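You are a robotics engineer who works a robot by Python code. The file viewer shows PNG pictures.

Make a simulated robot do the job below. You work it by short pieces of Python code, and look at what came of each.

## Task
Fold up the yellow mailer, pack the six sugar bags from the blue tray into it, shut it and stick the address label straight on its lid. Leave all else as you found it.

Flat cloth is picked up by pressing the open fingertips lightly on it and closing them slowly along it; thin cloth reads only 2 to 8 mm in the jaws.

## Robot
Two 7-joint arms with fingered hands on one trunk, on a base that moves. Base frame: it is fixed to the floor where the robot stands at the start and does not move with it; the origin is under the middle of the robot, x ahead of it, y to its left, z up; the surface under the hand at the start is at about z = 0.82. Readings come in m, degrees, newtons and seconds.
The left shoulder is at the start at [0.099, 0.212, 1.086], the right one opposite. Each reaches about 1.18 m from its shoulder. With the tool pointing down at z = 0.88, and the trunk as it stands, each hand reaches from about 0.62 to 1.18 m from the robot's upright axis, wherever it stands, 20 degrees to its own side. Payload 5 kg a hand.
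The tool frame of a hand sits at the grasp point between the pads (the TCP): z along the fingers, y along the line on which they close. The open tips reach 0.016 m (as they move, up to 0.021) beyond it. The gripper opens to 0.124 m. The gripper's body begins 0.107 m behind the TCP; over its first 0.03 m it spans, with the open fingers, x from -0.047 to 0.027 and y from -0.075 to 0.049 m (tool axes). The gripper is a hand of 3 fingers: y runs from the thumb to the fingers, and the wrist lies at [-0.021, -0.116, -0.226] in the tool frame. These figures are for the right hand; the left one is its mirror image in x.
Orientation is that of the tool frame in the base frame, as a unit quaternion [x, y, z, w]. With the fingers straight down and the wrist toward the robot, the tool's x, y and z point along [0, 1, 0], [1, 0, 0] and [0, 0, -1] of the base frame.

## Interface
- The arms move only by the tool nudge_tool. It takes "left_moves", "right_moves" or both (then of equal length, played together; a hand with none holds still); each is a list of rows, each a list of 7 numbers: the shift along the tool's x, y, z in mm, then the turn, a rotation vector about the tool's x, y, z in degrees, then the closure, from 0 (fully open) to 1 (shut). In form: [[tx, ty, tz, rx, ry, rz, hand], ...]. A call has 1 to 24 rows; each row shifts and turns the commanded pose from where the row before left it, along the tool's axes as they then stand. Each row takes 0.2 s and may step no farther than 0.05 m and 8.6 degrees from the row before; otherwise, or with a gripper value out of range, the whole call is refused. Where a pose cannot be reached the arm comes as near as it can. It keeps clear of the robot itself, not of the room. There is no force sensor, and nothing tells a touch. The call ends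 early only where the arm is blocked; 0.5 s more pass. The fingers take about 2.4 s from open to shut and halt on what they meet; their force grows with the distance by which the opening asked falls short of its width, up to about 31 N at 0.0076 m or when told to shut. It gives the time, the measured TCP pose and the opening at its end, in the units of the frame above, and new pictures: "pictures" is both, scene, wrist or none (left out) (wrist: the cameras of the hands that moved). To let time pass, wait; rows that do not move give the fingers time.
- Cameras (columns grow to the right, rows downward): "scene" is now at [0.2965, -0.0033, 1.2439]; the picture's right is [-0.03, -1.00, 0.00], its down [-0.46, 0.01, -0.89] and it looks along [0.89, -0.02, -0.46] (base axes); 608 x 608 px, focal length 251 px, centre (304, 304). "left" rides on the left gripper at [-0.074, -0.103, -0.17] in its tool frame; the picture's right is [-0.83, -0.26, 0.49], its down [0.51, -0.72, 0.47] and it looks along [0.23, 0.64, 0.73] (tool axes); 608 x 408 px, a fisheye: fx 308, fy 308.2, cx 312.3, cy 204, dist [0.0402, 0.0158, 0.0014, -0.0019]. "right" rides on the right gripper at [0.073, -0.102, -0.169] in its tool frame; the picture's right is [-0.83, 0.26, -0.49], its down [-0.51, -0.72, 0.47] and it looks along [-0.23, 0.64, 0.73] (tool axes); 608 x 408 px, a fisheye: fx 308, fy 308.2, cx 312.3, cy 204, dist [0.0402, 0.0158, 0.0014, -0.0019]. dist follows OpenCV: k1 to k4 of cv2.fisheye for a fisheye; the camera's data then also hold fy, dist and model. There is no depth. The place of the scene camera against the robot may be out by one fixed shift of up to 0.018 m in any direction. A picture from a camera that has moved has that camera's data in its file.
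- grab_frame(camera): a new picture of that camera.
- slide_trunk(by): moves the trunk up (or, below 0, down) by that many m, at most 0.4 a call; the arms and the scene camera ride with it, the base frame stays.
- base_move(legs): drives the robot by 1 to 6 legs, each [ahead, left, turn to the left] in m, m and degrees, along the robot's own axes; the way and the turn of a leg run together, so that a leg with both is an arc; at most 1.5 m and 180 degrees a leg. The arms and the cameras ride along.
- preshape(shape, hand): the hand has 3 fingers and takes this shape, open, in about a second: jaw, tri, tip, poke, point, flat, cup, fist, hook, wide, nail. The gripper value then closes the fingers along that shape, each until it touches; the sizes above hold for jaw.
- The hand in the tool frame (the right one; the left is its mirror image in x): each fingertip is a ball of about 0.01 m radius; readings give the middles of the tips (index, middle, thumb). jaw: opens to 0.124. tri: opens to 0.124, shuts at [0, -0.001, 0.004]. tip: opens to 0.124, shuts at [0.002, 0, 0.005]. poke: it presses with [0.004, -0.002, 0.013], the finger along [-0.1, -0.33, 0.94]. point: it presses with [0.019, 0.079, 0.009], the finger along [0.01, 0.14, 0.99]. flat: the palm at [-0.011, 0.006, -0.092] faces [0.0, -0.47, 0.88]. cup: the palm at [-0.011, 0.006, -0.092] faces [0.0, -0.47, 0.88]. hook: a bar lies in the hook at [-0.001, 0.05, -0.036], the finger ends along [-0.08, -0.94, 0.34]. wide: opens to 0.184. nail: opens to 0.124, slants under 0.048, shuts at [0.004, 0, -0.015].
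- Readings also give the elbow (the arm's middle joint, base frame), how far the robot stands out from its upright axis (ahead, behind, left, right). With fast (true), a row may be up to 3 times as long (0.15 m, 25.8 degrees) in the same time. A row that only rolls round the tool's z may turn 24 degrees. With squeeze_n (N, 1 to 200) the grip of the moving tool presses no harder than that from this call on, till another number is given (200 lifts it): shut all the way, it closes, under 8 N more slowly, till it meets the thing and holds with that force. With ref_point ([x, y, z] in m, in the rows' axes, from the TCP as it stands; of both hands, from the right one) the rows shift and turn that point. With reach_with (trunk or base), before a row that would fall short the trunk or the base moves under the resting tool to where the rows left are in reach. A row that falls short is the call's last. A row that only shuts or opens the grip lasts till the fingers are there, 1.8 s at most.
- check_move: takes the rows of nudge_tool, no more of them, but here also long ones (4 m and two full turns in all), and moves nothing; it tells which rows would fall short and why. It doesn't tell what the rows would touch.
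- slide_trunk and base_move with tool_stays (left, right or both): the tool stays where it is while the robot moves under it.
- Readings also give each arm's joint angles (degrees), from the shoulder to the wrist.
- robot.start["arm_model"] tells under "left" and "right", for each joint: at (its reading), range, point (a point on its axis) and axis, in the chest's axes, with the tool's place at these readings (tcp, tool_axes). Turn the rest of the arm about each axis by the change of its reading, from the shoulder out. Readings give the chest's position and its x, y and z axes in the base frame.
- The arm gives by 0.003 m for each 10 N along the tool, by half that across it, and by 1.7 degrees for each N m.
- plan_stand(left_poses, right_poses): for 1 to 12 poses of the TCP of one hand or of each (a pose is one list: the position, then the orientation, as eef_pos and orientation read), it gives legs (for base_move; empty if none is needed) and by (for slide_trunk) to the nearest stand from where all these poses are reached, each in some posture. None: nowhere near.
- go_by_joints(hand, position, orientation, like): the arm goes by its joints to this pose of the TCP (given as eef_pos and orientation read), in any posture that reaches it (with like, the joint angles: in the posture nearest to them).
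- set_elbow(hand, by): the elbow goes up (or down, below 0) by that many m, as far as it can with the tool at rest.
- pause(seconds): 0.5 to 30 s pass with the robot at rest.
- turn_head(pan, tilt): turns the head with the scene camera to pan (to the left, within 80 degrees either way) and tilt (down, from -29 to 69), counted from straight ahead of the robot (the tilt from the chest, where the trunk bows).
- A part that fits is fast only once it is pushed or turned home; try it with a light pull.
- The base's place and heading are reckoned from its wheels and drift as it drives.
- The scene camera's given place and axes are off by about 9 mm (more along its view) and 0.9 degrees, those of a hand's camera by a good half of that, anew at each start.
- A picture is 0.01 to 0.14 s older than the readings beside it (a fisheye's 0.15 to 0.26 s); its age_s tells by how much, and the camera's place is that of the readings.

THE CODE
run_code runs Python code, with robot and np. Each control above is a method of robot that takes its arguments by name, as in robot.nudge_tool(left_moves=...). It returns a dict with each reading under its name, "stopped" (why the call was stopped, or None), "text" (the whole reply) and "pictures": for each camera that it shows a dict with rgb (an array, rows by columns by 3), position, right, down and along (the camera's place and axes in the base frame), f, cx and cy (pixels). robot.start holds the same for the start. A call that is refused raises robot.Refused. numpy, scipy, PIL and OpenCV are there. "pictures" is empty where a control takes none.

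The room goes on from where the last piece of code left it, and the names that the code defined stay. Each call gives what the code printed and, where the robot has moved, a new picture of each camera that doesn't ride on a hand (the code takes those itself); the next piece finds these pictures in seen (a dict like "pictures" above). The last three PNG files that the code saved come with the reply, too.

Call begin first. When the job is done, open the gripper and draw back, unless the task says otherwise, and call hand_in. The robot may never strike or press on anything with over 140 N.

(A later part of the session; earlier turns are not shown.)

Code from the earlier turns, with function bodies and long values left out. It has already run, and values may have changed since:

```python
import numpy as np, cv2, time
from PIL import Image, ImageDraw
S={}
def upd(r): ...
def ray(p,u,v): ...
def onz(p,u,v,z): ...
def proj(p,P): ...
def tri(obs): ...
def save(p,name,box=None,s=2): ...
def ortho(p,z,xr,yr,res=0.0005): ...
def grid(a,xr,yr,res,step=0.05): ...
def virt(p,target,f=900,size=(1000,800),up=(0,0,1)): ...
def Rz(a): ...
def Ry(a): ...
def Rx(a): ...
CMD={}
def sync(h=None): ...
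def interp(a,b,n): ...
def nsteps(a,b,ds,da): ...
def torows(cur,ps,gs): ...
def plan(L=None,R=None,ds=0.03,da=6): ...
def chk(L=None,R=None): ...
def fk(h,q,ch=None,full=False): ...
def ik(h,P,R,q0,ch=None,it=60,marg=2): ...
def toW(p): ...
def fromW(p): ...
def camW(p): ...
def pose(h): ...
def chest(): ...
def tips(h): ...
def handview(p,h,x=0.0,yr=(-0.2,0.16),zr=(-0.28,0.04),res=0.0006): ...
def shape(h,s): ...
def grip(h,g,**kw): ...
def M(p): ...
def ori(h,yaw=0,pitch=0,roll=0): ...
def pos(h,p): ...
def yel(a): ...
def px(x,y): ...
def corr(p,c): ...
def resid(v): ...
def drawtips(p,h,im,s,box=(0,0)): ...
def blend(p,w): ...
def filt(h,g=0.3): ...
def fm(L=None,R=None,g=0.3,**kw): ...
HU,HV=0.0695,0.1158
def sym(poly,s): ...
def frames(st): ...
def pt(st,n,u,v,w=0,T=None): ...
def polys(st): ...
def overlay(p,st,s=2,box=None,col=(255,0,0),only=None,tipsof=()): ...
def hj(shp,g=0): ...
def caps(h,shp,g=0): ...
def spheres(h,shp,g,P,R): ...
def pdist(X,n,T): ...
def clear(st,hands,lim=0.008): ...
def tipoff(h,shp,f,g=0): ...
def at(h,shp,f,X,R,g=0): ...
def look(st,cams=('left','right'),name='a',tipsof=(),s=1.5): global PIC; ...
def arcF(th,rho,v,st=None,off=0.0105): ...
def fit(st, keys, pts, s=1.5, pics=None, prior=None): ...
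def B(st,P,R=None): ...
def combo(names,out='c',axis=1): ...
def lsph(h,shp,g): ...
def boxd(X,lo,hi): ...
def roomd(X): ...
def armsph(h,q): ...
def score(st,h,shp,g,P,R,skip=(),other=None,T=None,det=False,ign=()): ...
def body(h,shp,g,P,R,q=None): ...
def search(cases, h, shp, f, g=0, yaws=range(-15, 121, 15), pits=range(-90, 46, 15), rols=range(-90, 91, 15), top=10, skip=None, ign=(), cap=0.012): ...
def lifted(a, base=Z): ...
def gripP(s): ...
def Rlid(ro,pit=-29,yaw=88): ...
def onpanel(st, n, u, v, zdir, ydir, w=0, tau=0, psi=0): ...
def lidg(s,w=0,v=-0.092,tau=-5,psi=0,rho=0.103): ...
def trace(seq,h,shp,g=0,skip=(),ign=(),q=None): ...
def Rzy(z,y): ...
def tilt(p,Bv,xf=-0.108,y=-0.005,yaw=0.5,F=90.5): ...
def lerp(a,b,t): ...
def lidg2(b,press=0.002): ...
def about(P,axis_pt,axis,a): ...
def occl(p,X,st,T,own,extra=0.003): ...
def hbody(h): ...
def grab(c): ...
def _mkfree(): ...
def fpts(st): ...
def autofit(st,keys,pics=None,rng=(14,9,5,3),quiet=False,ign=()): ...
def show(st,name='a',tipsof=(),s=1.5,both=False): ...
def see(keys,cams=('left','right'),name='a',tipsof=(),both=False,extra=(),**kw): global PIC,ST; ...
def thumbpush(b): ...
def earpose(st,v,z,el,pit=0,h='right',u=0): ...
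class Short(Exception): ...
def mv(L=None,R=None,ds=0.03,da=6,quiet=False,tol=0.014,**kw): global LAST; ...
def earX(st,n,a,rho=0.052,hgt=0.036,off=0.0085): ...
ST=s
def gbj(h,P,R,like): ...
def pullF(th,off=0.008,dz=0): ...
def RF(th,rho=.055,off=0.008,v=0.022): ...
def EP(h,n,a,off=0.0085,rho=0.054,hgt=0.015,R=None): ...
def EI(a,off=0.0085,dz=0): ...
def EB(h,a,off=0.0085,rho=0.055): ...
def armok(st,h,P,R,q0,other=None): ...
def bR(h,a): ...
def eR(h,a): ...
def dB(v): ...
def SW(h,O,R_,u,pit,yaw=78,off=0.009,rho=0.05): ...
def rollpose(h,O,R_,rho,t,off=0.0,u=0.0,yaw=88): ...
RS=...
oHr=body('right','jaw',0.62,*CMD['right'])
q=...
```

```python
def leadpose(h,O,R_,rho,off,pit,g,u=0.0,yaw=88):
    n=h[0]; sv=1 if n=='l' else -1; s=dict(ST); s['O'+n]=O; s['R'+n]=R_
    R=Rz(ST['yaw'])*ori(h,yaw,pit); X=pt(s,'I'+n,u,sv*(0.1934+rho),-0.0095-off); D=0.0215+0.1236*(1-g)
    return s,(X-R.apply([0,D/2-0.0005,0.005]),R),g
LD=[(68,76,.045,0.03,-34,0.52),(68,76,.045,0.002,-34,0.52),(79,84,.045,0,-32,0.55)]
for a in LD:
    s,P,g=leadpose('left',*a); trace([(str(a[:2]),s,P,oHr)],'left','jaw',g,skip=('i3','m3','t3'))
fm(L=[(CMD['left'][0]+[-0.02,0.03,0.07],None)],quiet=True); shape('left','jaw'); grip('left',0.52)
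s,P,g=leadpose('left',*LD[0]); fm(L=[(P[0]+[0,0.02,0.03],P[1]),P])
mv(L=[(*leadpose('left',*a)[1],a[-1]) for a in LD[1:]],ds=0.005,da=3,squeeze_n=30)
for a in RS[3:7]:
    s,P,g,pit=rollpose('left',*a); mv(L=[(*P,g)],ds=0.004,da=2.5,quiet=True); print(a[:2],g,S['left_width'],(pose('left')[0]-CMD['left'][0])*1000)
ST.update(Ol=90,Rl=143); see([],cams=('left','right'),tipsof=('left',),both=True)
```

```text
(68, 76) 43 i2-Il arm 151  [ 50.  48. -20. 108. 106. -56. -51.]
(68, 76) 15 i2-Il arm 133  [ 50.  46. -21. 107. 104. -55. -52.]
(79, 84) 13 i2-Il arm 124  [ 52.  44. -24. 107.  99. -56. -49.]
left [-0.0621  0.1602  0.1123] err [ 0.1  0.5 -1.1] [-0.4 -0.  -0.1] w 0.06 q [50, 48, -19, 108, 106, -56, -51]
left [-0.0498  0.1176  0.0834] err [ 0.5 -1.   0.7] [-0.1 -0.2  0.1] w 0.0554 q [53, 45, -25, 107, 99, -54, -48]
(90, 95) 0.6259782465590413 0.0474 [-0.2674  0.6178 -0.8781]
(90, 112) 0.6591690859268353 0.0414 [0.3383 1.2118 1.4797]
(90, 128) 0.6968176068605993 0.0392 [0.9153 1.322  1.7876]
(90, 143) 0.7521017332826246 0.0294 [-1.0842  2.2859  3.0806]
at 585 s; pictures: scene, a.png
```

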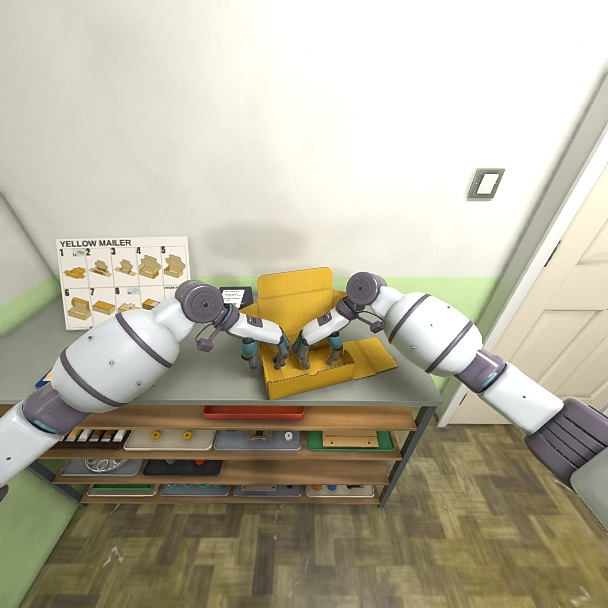

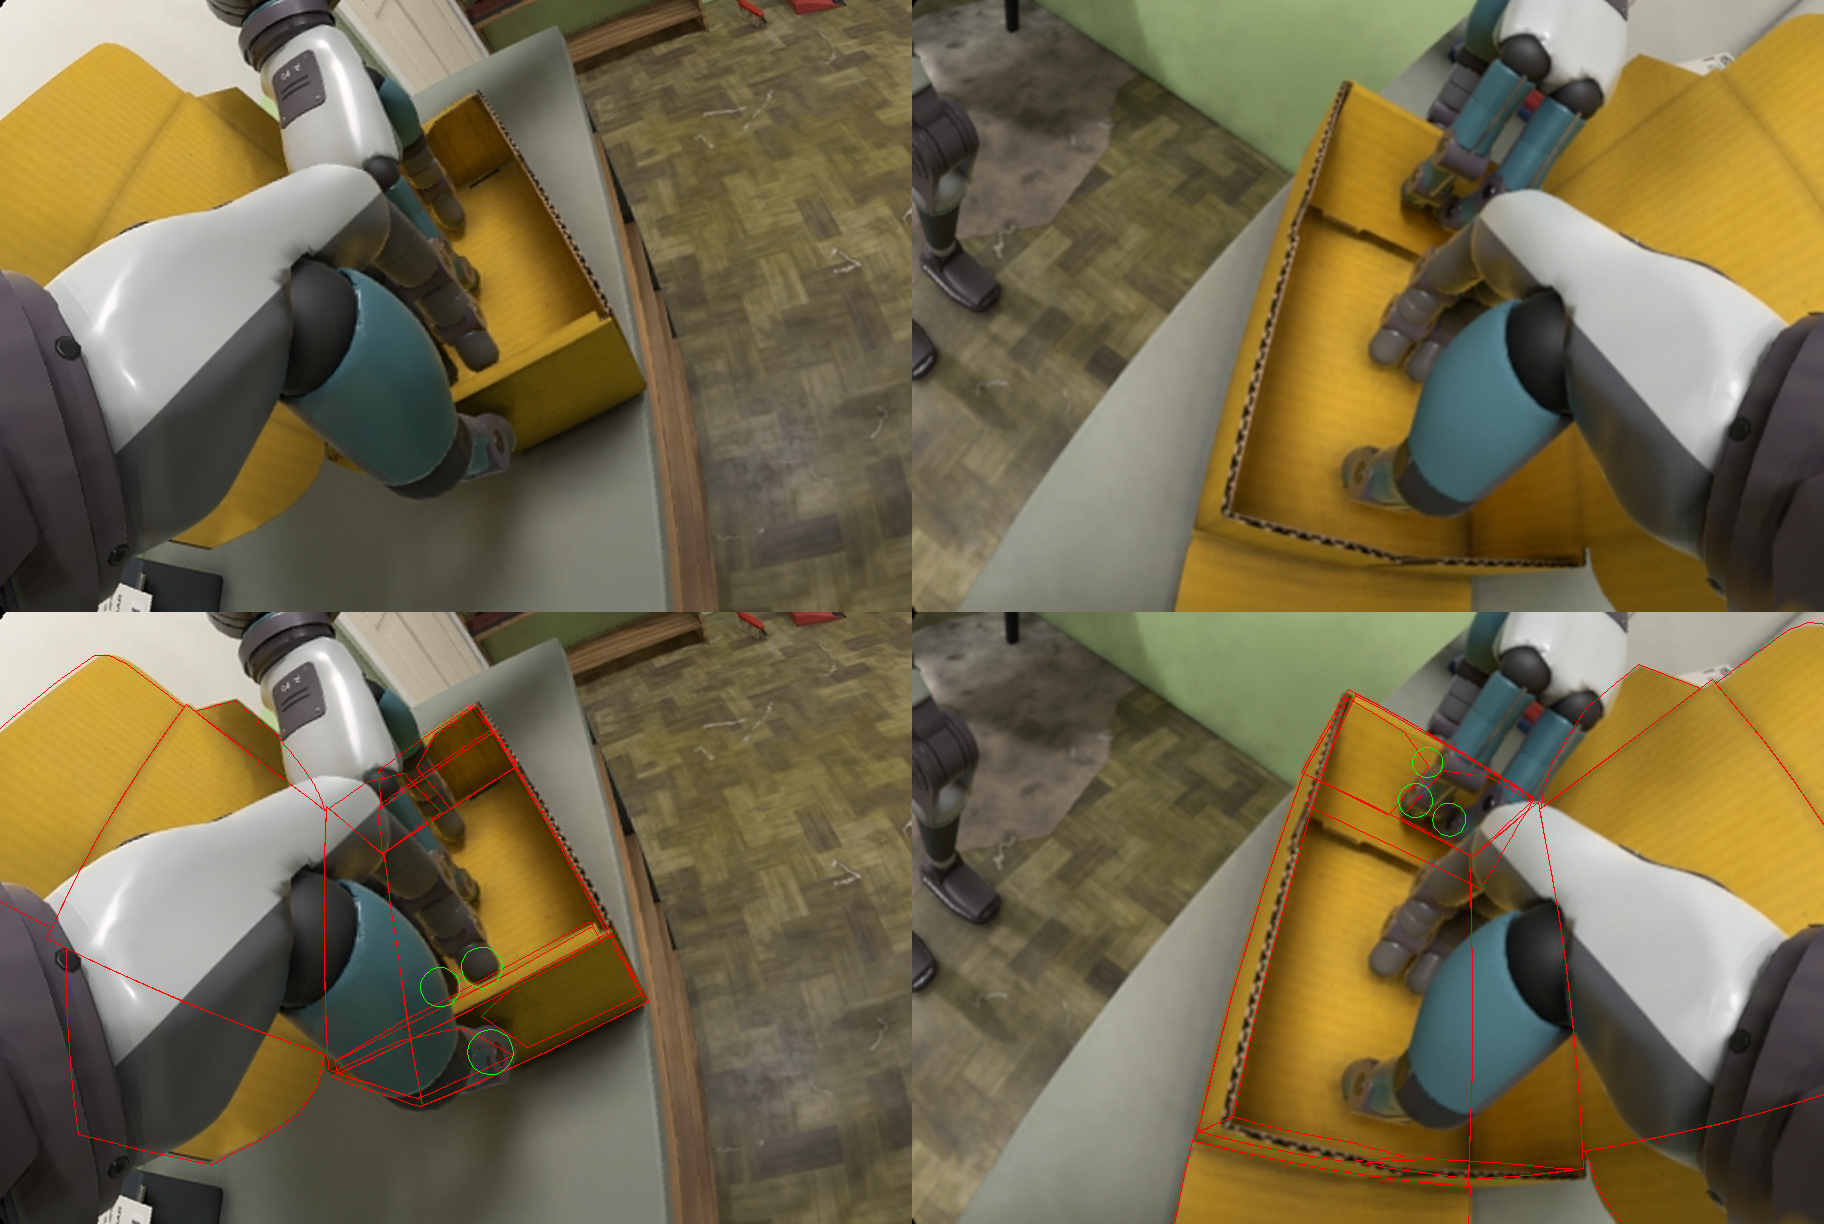

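```python
for a in RS[7:]:
    s,P,g,pit=rollpose('left',*a); mv(L=[(*P,g)],ds=0.003,da=2.5,quiet=True); print(a[:2],round(g,2),S['left_width'],(pose('left')[0]-CMD['left'][0])*1000,S['left_fingertips'])
grip('left',1.0); print(S['left_width'],S['left_fingertips'])
ST.update(Rl=180); PIC={c:grab(c) for c in ('left','right')}
a=overlay(PIC['right'],None,4,(230,30,430,200)); b=overlay(PIC['right'],ST,4,(230,30,430,200),only=('Il','base'))
Image.fromarray(np.hstack([np.array(a),np.array(b)])).save('a.png')
```

```text
(90, 156) 0.81 0.0266 [-0.0084  1.0629  0.7157] [[-0.0083, 0.0202, 0.0036], [0.0162, 0.0215, 0.0049], [0.0002, -0.0194, 0.0013]]
(90, 168) 0.88 0.0212 [ 0.4973 -1.2008  5.9851] [[-0.0075, 0.0193, 0.0038], [0.0164, 0.0208, 0.0032], [-0.0001, -0.0173, 0.0019]]
(90, 180) 0.96 0.0207 [ 2.2698 -3.5048  9.5296] [[-0.0093, 0.0182, 0.0042], [0.0151, 0.0196, 0.0043], [0.0006, -0.0158, 0.0018]]
0.0199 [[-0.0082, 0.0194, 0.0038], [0.0151, 0.0196, 0.0043], [0.0006, -0.0158, 0.0018]]
at 589 s; pictures: scene, a.png
```

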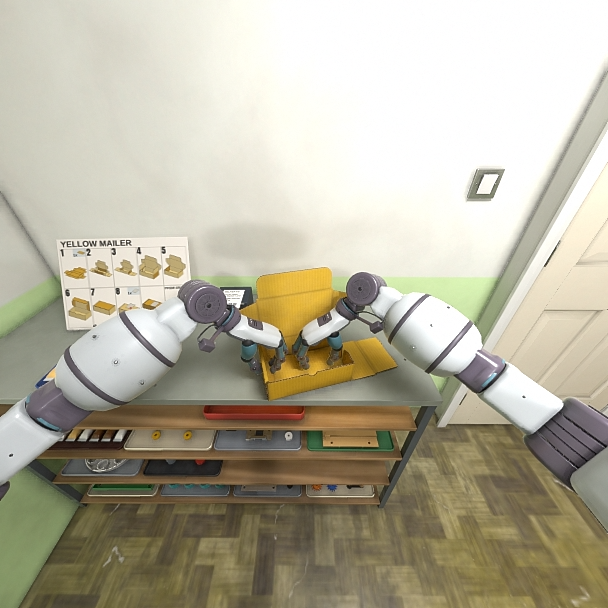

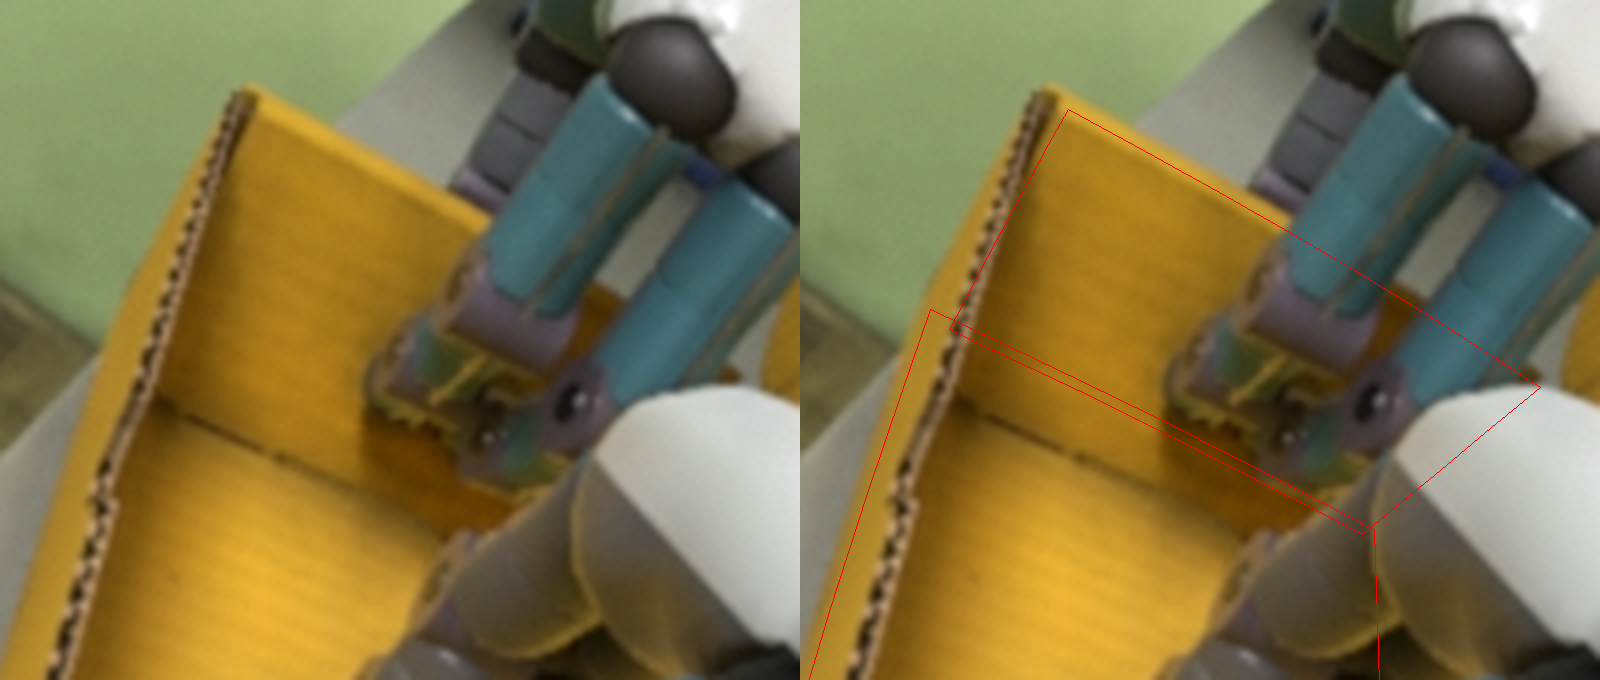

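```python
def zoomR(name='a',box=(230,30,430,200),only=('Il','base'),cam='right',s=4):
    global PIC
    PIC={cam:grab(cam)}
    Image.fromarray(np.hstack([np.array(overlay(PIC[cam],None,s,box)),np.array(overlay(PIC[cam],ST,s,box,only=only))])).save(name+'.png')
def loc(h,n='base'): return (np.linalg.inv(frames(ST)[n])@np.c_[tips(h),np.ones(3)].T).T[:,:3]
print(loc('left'))
for dz in (0.005,0.004,0.002):
    mv(L=[(CMD['left'][0]+[0,0,dz],None)],ds=0.002,quiet=True); print(S['left_width'],(pose('left')[0]-CMD['left'][0])*1000,loc('left')[:,1:].round(4).tolist())
zoomR()
```

```text
[[-0.0067  0.0893  0.0363]
 [ 0.0166  0.0897  0.0361]
 [ 0.0011  0.1246  0.0393]]
0.0194 [ 0.4735 -1.4016  3.1296] [[0.0916, 0.0347], [0.092, 0.0343], [0.1269, 0.0379]]
0.0197 [-1.0858 -1.6635  0.0296] [[0.0936, 0.0355], [0.0923, 0.0352], [0.1271, 0.0388]]
0.0189 [-1.1381 -1.3516 -1.7704] [[0.094, 0.0356], [0.0926, 0.0353], [0.1274, 0.0391]]
at 592 s; pictures: scene, a.png
```

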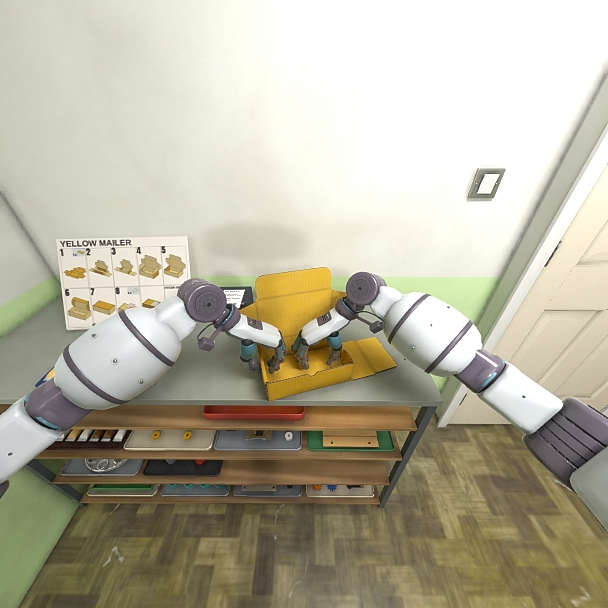

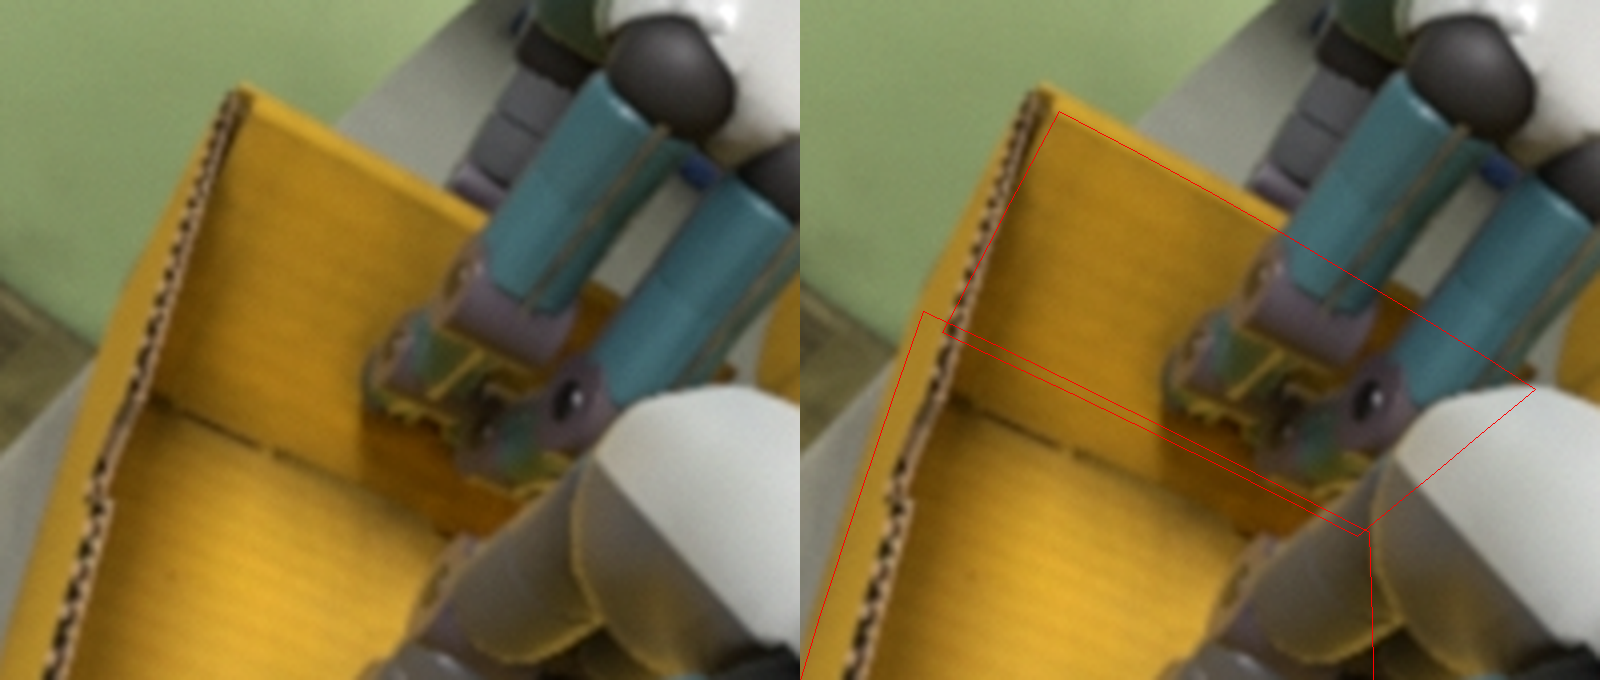

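```python
def tabv(u,v,cam='right'):
    X=onz(PIC[cam],u,v,0.002); return (np.linalg.inv(frames(ST)['base'])@np.r_[X,1])[:2]
print(tabv(275/4+230-.5,452/4+30-.5))
def pinchpose(h,vf,zf,g,pit,u=0.0,yaw=88):
    sv=1 if h=='left' else -1; D=0.0215+0.1236*(1-g); R=ori(h,yaw,pit)
    return B(ST,np.array([u,sv*vf,zf])-R.apply([0,D/2-0.0005,0.005]),R)
mv(L=[(*pinchpose('left',0.079,0.036,0.74,3),0.74)],ds=0.003,quiet=True); grip('left',0.74); print(S['left_width'],loc('left'))
mv(L=[pinchpose('left',0.079,0.019,0.74,5)],ds=0.003); print(S['left_width'],loc('left'))
zoomR()
```

```text
[-0.023   0.0906]
0.0326 [[-0.0063  0.08    0.0351]
 [ 0.0183  0.0806  0.037 ]
 [-0.0004  0.1337  0.0389]]
left [-0.0457  0.1046  0.0258] err [-0.1  1.1 -0.5] [ 0.1 -0.1 -0.2] w 0.0326 q [72, 40, -46, 104, 72, -77, -24]
0.0326 [[-0.0077  0.0799  0.0174]
 [ 0.0169  0.0803  0.0192]
 [-0.0015  0.1334  0.0234]]
at 599 s; pictures: scene, a.png
```

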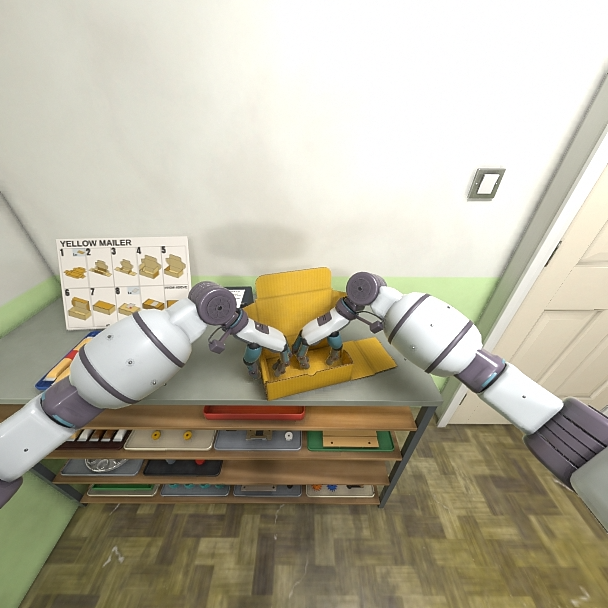

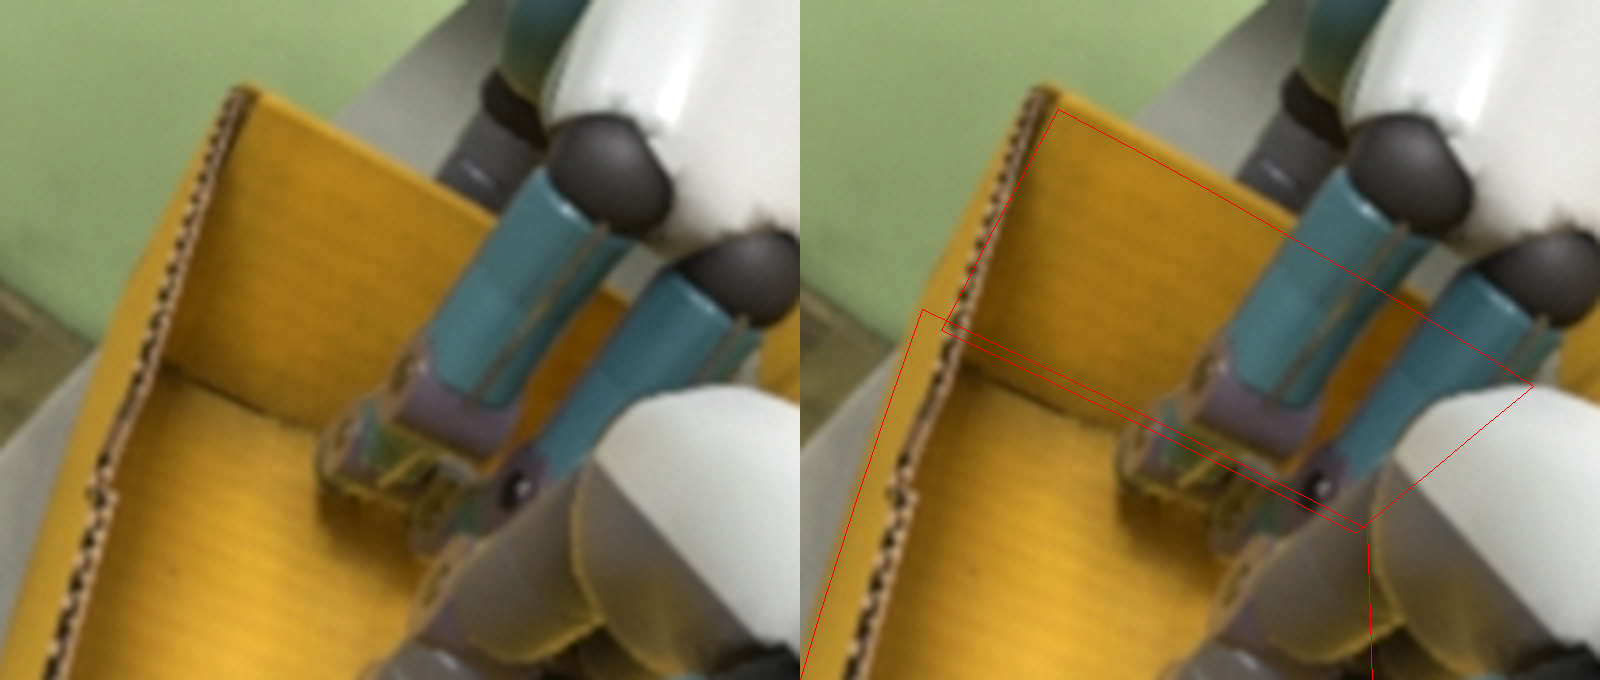

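```python
print(tabv(270/4+230-.5,413/4+30-.5))
mv(L=[(*pinchpose('left',0.088,0.019,0.85,4),0.85)],ds=0.003,quiet=True); print(S['left_width'],loc('left')[:,1:].round(4).tolist())
mv(L=[(*pinchpose('left',0.099,0.0195,0.95,3),1.0)],ds=0.003,quiet=True); grip('left',1.0); print(S['left_width'],loc('left')[:,1:].round(4).tolist(),(pose('left')[0]-CMD['left'][0])*1000)
zoomR()
```

```text
[-0.0258  0.1025]
0.0225 [[0.0873, 0.0169], [0.0876, 0.0173], [0.1301, 0.0208]]
0.0127 [[0.0995, 0.0192], [0.0994, 0.0197], [0.1238, 0.0221]] [-0.0154  0.4347 -1.2913]
at 601 s; pictures: scene, a.png
```

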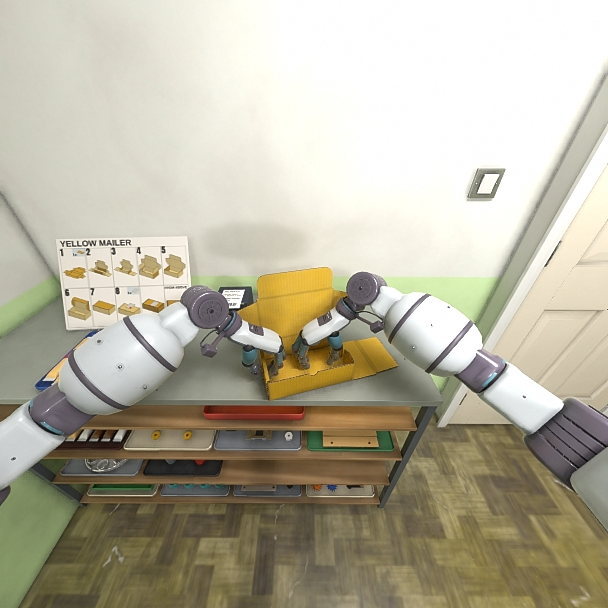

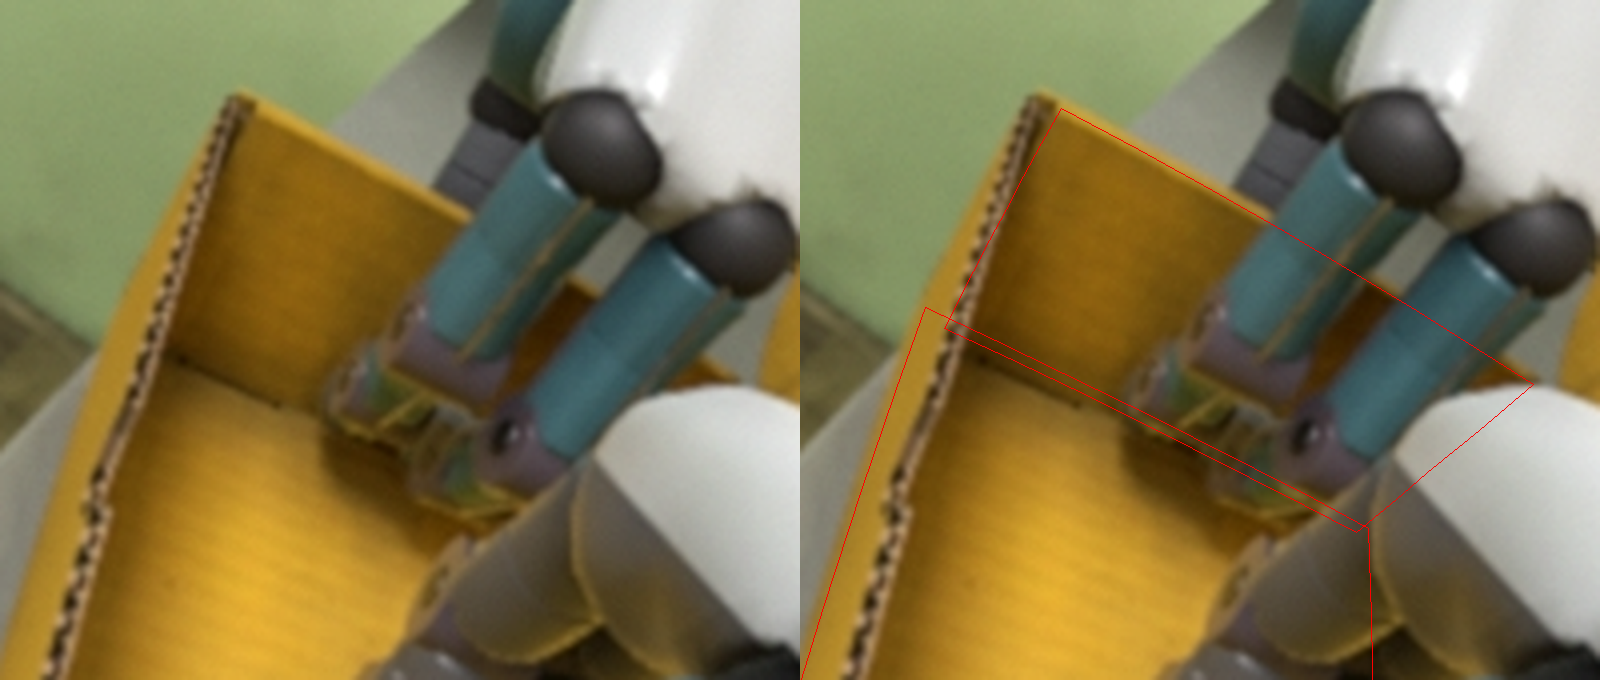

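```python
mv(L=[(*pinchpose('left',0.088,0.0195,0.75,3),0.75)],ds=0.004,quiet=True); grip('left',0.75)
fm(L=[(CMD['left'][0]+[0,0,0.085],None),(CMD['left'][0]+dB([0,0.06,0.11]),None)])
zoomR(); see(['x','y','yaw','B','L','F','Fer','Ber'],cams=('left','right'),name='b')
```

```text
left [-0.0646  0.172   0.1364] err [0.  2.6 0.6] [-0.2 -0.  -0. ] w 0.0305 q [75, 48, -39, 110, 83, -82, -24]
{'x': -0.0143, 'y': -0.0006, 'yaw': 16.8, 'B': 88.5, 'L': -3.2, 'F': 89.4, 'Fer': 91.5, 'Ber': 92.5} n 392 med px 0.86 weak: []
at 604 s; pictures: scene, a.png, b.png
```

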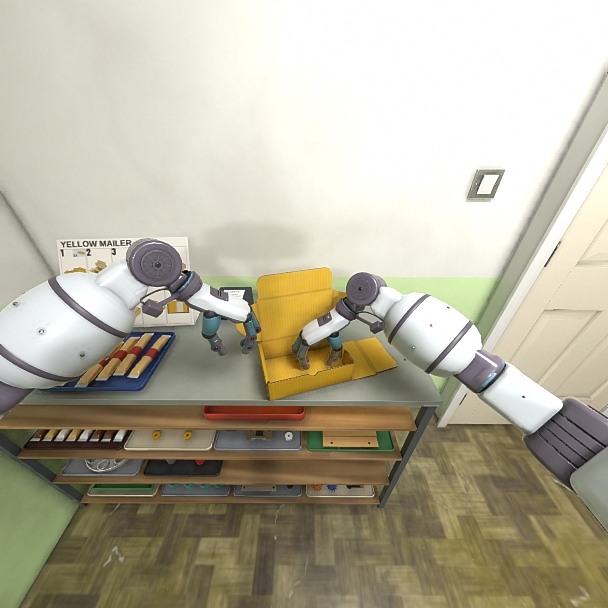

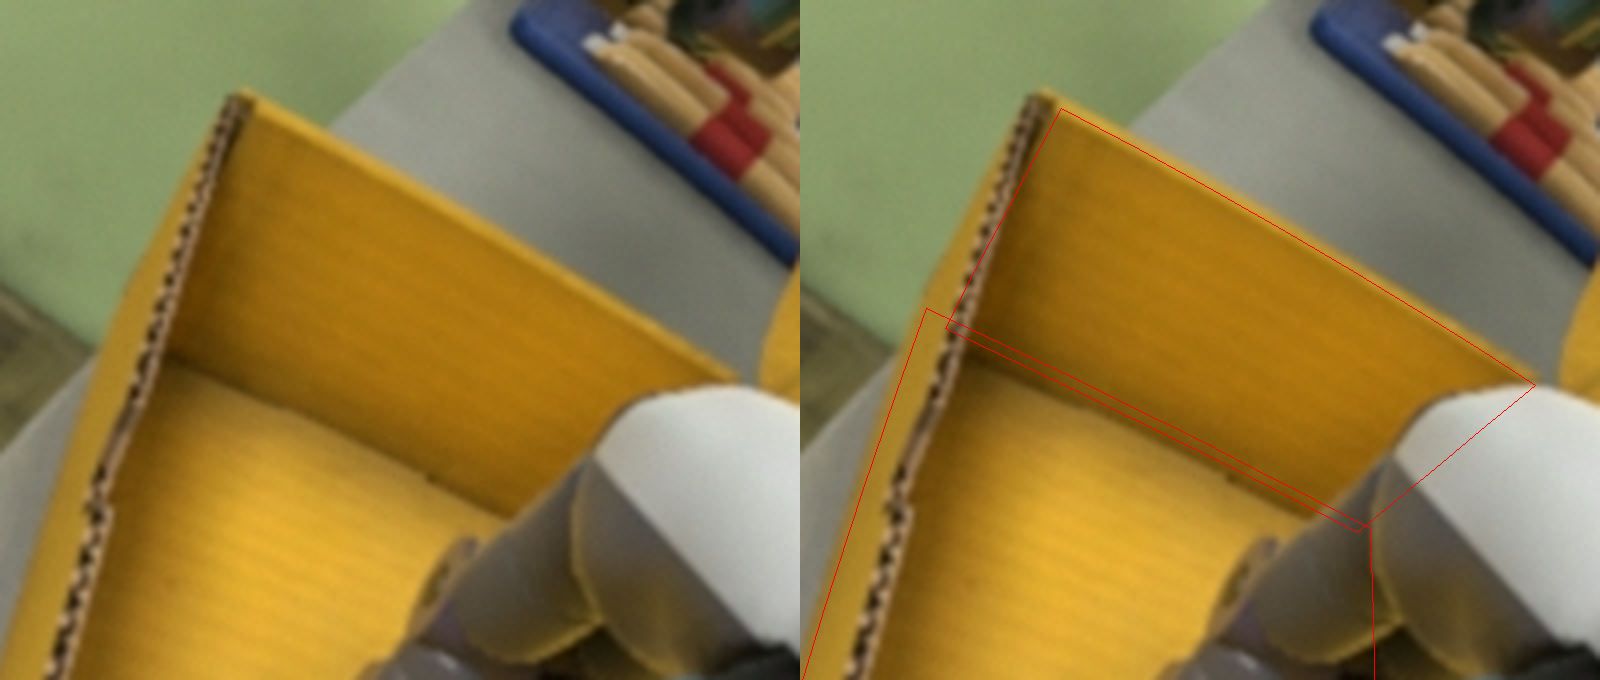

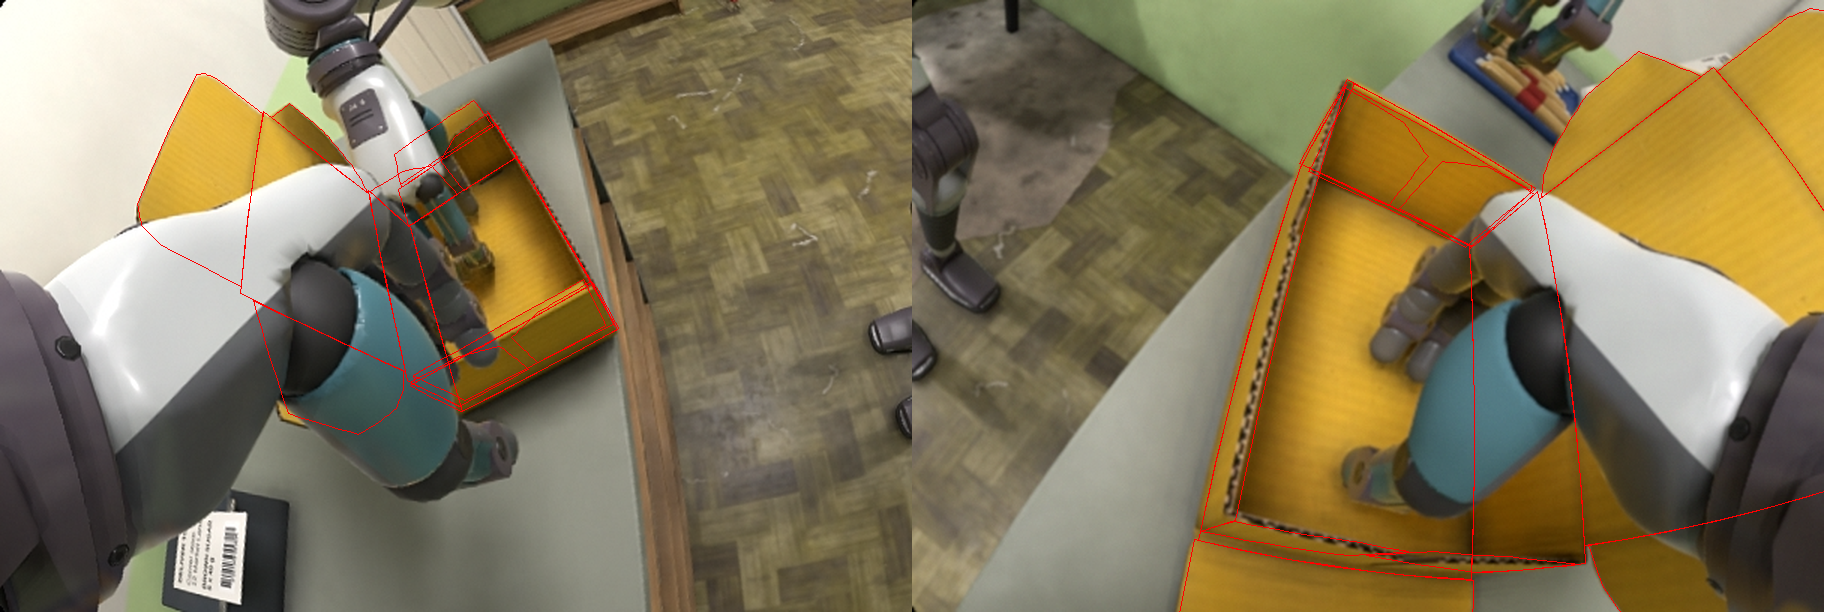

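```python
import subprocess
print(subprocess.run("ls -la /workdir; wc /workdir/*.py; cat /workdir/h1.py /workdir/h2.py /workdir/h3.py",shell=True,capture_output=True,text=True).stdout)
```

```text
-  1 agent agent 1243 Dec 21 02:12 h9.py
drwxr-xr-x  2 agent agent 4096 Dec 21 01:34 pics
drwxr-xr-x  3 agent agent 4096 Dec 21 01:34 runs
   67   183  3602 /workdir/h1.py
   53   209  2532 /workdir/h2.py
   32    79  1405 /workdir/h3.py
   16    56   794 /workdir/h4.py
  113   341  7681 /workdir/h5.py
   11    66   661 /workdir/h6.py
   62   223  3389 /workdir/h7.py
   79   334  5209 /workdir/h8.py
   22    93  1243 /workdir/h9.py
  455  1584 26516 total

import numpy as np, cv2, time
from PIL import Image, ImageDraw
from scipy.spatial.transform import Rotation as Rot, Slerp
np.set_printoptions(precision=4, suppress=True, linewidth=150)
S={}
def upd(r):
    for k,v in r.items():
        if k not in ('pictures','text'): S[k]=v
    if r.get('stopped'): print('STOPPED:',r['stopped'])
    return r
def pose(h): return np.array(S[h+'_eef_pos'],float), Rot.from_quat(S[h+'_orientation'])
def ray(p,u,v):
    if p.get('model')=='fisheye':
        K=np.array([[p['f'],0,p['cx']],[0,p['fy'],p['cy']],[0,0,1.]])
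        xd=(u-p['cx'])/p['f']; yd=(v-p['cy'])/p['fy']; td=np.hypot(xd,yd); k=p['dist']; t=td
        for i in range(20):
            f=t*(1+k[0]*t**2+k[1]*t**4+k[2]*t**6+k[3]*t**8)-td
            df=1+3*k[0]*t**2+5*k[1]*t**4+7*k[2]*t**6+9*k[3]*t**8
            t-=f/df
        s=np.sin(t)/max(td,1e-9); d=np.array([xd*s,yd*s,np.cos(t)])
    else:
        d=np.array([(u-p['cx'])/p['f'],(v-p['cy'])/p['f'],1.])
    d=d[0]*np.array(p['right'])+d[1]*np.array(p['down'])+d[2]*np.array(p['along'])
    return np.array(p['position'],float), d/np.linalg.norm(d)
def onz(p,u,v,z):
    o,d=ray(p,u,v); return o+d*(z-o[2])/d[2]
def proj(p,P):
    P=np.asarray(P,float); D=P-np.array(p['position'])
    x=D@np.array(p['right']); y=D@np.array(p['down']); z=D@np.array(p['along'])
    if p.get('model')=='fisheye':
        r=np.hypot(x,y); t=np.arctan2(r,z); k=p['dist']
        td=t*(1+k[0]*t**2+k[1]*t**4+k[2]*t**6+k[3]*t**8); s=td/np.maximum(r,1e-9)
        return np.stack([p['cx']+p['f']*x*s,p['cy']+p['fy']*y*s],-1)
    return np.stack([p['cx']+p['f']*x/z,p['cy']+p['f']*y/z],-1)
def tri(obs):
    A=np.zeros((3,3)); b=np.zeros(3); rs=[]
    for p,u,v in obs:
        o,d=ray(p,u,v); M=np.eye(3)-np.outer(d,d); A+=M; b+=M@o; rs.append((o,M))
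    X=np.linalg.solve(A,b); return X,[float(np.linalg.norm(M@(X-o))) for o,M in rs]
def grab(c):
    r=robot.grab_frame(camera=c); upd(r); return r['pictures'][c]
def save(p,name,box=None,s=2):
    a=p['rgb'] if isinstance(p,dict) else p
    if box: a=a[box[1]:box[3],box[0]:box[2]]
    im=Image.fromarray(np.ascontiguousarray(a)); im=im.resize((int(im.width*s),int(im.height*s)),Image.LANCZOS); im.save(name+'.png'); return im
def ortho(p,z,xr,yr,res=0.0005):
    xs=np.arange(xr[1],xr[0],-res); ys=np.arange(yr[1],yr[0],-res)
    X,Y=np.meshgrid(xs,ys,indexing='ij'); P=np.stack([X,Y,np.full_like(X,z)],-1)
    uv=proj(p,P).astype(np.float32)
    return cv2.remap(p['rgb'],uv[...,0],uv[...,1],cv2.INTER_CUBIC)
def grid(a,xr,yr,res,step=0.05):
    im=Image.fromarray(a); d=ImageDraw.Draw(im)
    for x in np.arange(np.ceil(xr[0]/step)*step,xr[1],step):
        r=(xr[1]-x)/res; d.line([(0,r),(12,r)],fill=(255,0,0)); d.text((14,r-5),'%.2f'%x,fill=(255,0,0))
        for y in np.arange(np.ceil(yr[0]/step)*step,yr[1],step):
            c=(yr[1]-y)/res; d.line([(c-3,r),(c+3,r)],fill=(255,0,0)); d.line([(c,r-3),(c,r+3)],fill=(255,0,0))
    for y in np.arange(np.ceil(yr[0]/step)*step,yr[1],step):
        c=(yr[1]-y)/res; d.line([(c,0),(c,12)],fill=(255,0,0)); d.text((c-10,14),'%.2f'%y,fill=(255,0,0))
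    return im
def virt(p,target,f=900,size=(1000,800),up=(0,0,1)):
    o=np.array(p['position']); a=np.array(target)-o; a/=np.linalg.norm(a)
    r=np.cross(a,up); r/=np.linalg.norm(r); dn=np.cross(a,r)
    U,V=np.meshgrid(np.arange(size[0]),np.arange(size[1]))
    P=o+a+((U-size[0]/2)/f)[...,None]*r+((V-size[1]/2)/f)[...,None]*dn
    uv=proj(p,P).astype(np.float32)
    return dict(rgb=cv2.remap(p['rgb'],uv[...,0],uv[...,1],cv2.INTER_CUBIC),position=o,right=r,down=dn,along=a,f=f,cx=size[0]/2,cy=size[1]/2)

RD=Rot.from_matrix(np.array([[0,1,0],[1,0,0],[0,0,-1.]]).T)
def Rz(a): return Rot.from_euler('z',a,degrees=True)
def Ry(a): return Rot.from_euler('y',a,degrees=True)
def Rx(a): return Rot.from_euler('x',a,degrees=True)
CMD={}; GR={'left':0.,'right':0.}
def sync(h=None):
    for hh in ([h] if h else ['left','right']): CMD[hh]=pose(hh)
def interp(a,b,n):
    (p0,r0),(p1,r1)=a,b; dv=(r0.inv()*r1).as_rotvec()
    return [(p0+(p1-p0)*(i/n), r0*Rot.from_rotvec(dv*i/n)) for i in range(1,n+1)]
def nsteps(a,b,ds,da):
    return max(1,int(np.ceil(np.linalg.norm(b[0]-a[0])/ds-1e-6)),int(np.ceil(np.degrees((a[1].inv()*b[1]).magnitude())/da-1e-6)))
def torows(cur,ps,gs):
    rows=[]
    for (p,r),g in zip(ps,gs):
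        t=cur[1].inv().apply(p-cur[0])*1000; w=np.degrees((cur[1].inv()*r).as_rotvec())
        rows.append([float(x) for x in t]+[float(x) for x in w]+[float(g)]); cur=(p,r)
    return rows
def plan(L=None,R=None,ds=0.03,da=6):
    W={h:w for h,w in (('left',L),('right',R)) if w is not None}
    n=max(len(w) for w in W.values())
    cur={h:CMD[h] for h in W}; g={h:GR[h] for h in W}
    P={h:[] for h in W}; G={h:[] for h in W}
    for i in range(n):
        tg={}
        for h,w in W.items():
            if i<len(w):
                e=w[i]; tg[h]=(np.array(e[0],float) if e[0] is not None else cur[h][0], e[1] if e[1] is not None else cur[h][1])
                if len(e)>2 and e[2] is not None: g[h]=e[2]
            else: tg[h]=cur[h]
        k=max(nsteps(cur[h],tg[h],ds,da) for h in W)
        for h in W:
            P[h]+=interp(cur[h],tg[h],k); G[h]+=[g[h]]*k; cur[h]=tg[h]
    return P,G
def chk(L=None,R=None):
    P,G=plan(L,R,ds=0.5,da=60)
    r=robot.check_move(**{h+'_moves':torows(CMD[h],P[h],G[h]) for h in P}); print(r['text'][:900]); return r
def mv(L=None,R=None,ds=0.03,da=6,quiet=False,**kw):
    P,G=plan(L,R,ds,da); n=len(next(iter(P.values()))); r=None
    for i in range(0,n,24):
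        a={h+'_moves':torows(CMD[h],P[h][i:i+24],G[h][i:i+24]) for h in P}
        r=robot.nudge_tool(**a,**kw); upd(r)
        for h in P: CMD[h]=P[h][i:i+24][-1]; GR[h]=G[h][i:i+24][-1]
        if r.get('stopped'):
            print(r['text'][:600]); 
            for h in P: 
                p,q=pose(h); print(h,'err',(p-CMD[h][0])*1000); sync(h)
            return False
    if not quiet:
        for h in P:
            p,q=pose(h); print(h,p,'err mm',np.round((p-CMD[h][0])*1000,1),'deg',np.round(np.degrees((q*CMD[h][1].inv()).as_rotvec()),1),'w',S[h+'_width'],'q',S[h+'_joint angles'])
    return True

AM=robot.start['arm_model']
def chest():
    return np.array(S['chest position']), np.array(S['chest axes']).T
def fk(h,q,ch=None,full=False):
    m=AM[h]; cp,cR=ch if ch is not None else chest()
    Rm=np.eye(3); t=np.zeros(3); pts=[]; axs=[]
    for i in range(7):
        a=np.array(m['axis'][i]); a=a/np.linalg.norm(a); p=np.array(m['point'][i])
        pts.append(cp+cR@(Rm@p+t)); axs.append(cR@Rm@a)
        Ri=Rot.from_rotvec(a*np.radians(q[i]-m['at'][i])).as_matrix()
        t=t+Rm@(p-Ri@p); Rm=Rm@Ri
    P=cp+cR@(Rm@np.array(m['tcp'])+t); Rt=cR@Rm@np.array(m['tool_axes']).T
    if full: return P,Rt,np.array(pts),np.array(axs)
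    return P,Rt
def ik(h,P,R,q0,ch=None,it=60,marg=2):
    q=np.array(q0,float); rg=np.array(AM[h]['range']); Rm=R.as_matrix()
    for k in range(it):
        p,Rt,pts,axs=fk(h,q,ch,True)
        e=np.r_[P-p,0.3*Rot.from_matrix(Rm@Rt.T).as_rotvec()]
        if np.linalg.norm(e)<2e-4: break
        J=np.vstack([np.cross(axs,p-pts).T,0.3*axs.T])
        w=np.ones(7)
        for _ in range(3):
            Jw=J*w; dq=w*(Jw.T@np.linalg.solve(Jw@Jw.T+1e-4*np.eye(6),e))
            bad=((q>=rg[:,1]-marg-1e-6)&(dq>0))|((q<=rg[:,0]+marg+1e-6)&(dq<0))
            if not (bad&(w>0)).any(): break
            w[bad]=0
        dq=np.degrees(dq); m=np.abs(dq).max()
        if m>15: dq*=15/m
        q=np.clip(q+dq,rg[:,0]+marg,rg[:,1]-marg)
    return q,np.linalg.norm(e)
at 604 s; pictures: none, as the robot has not moved
```

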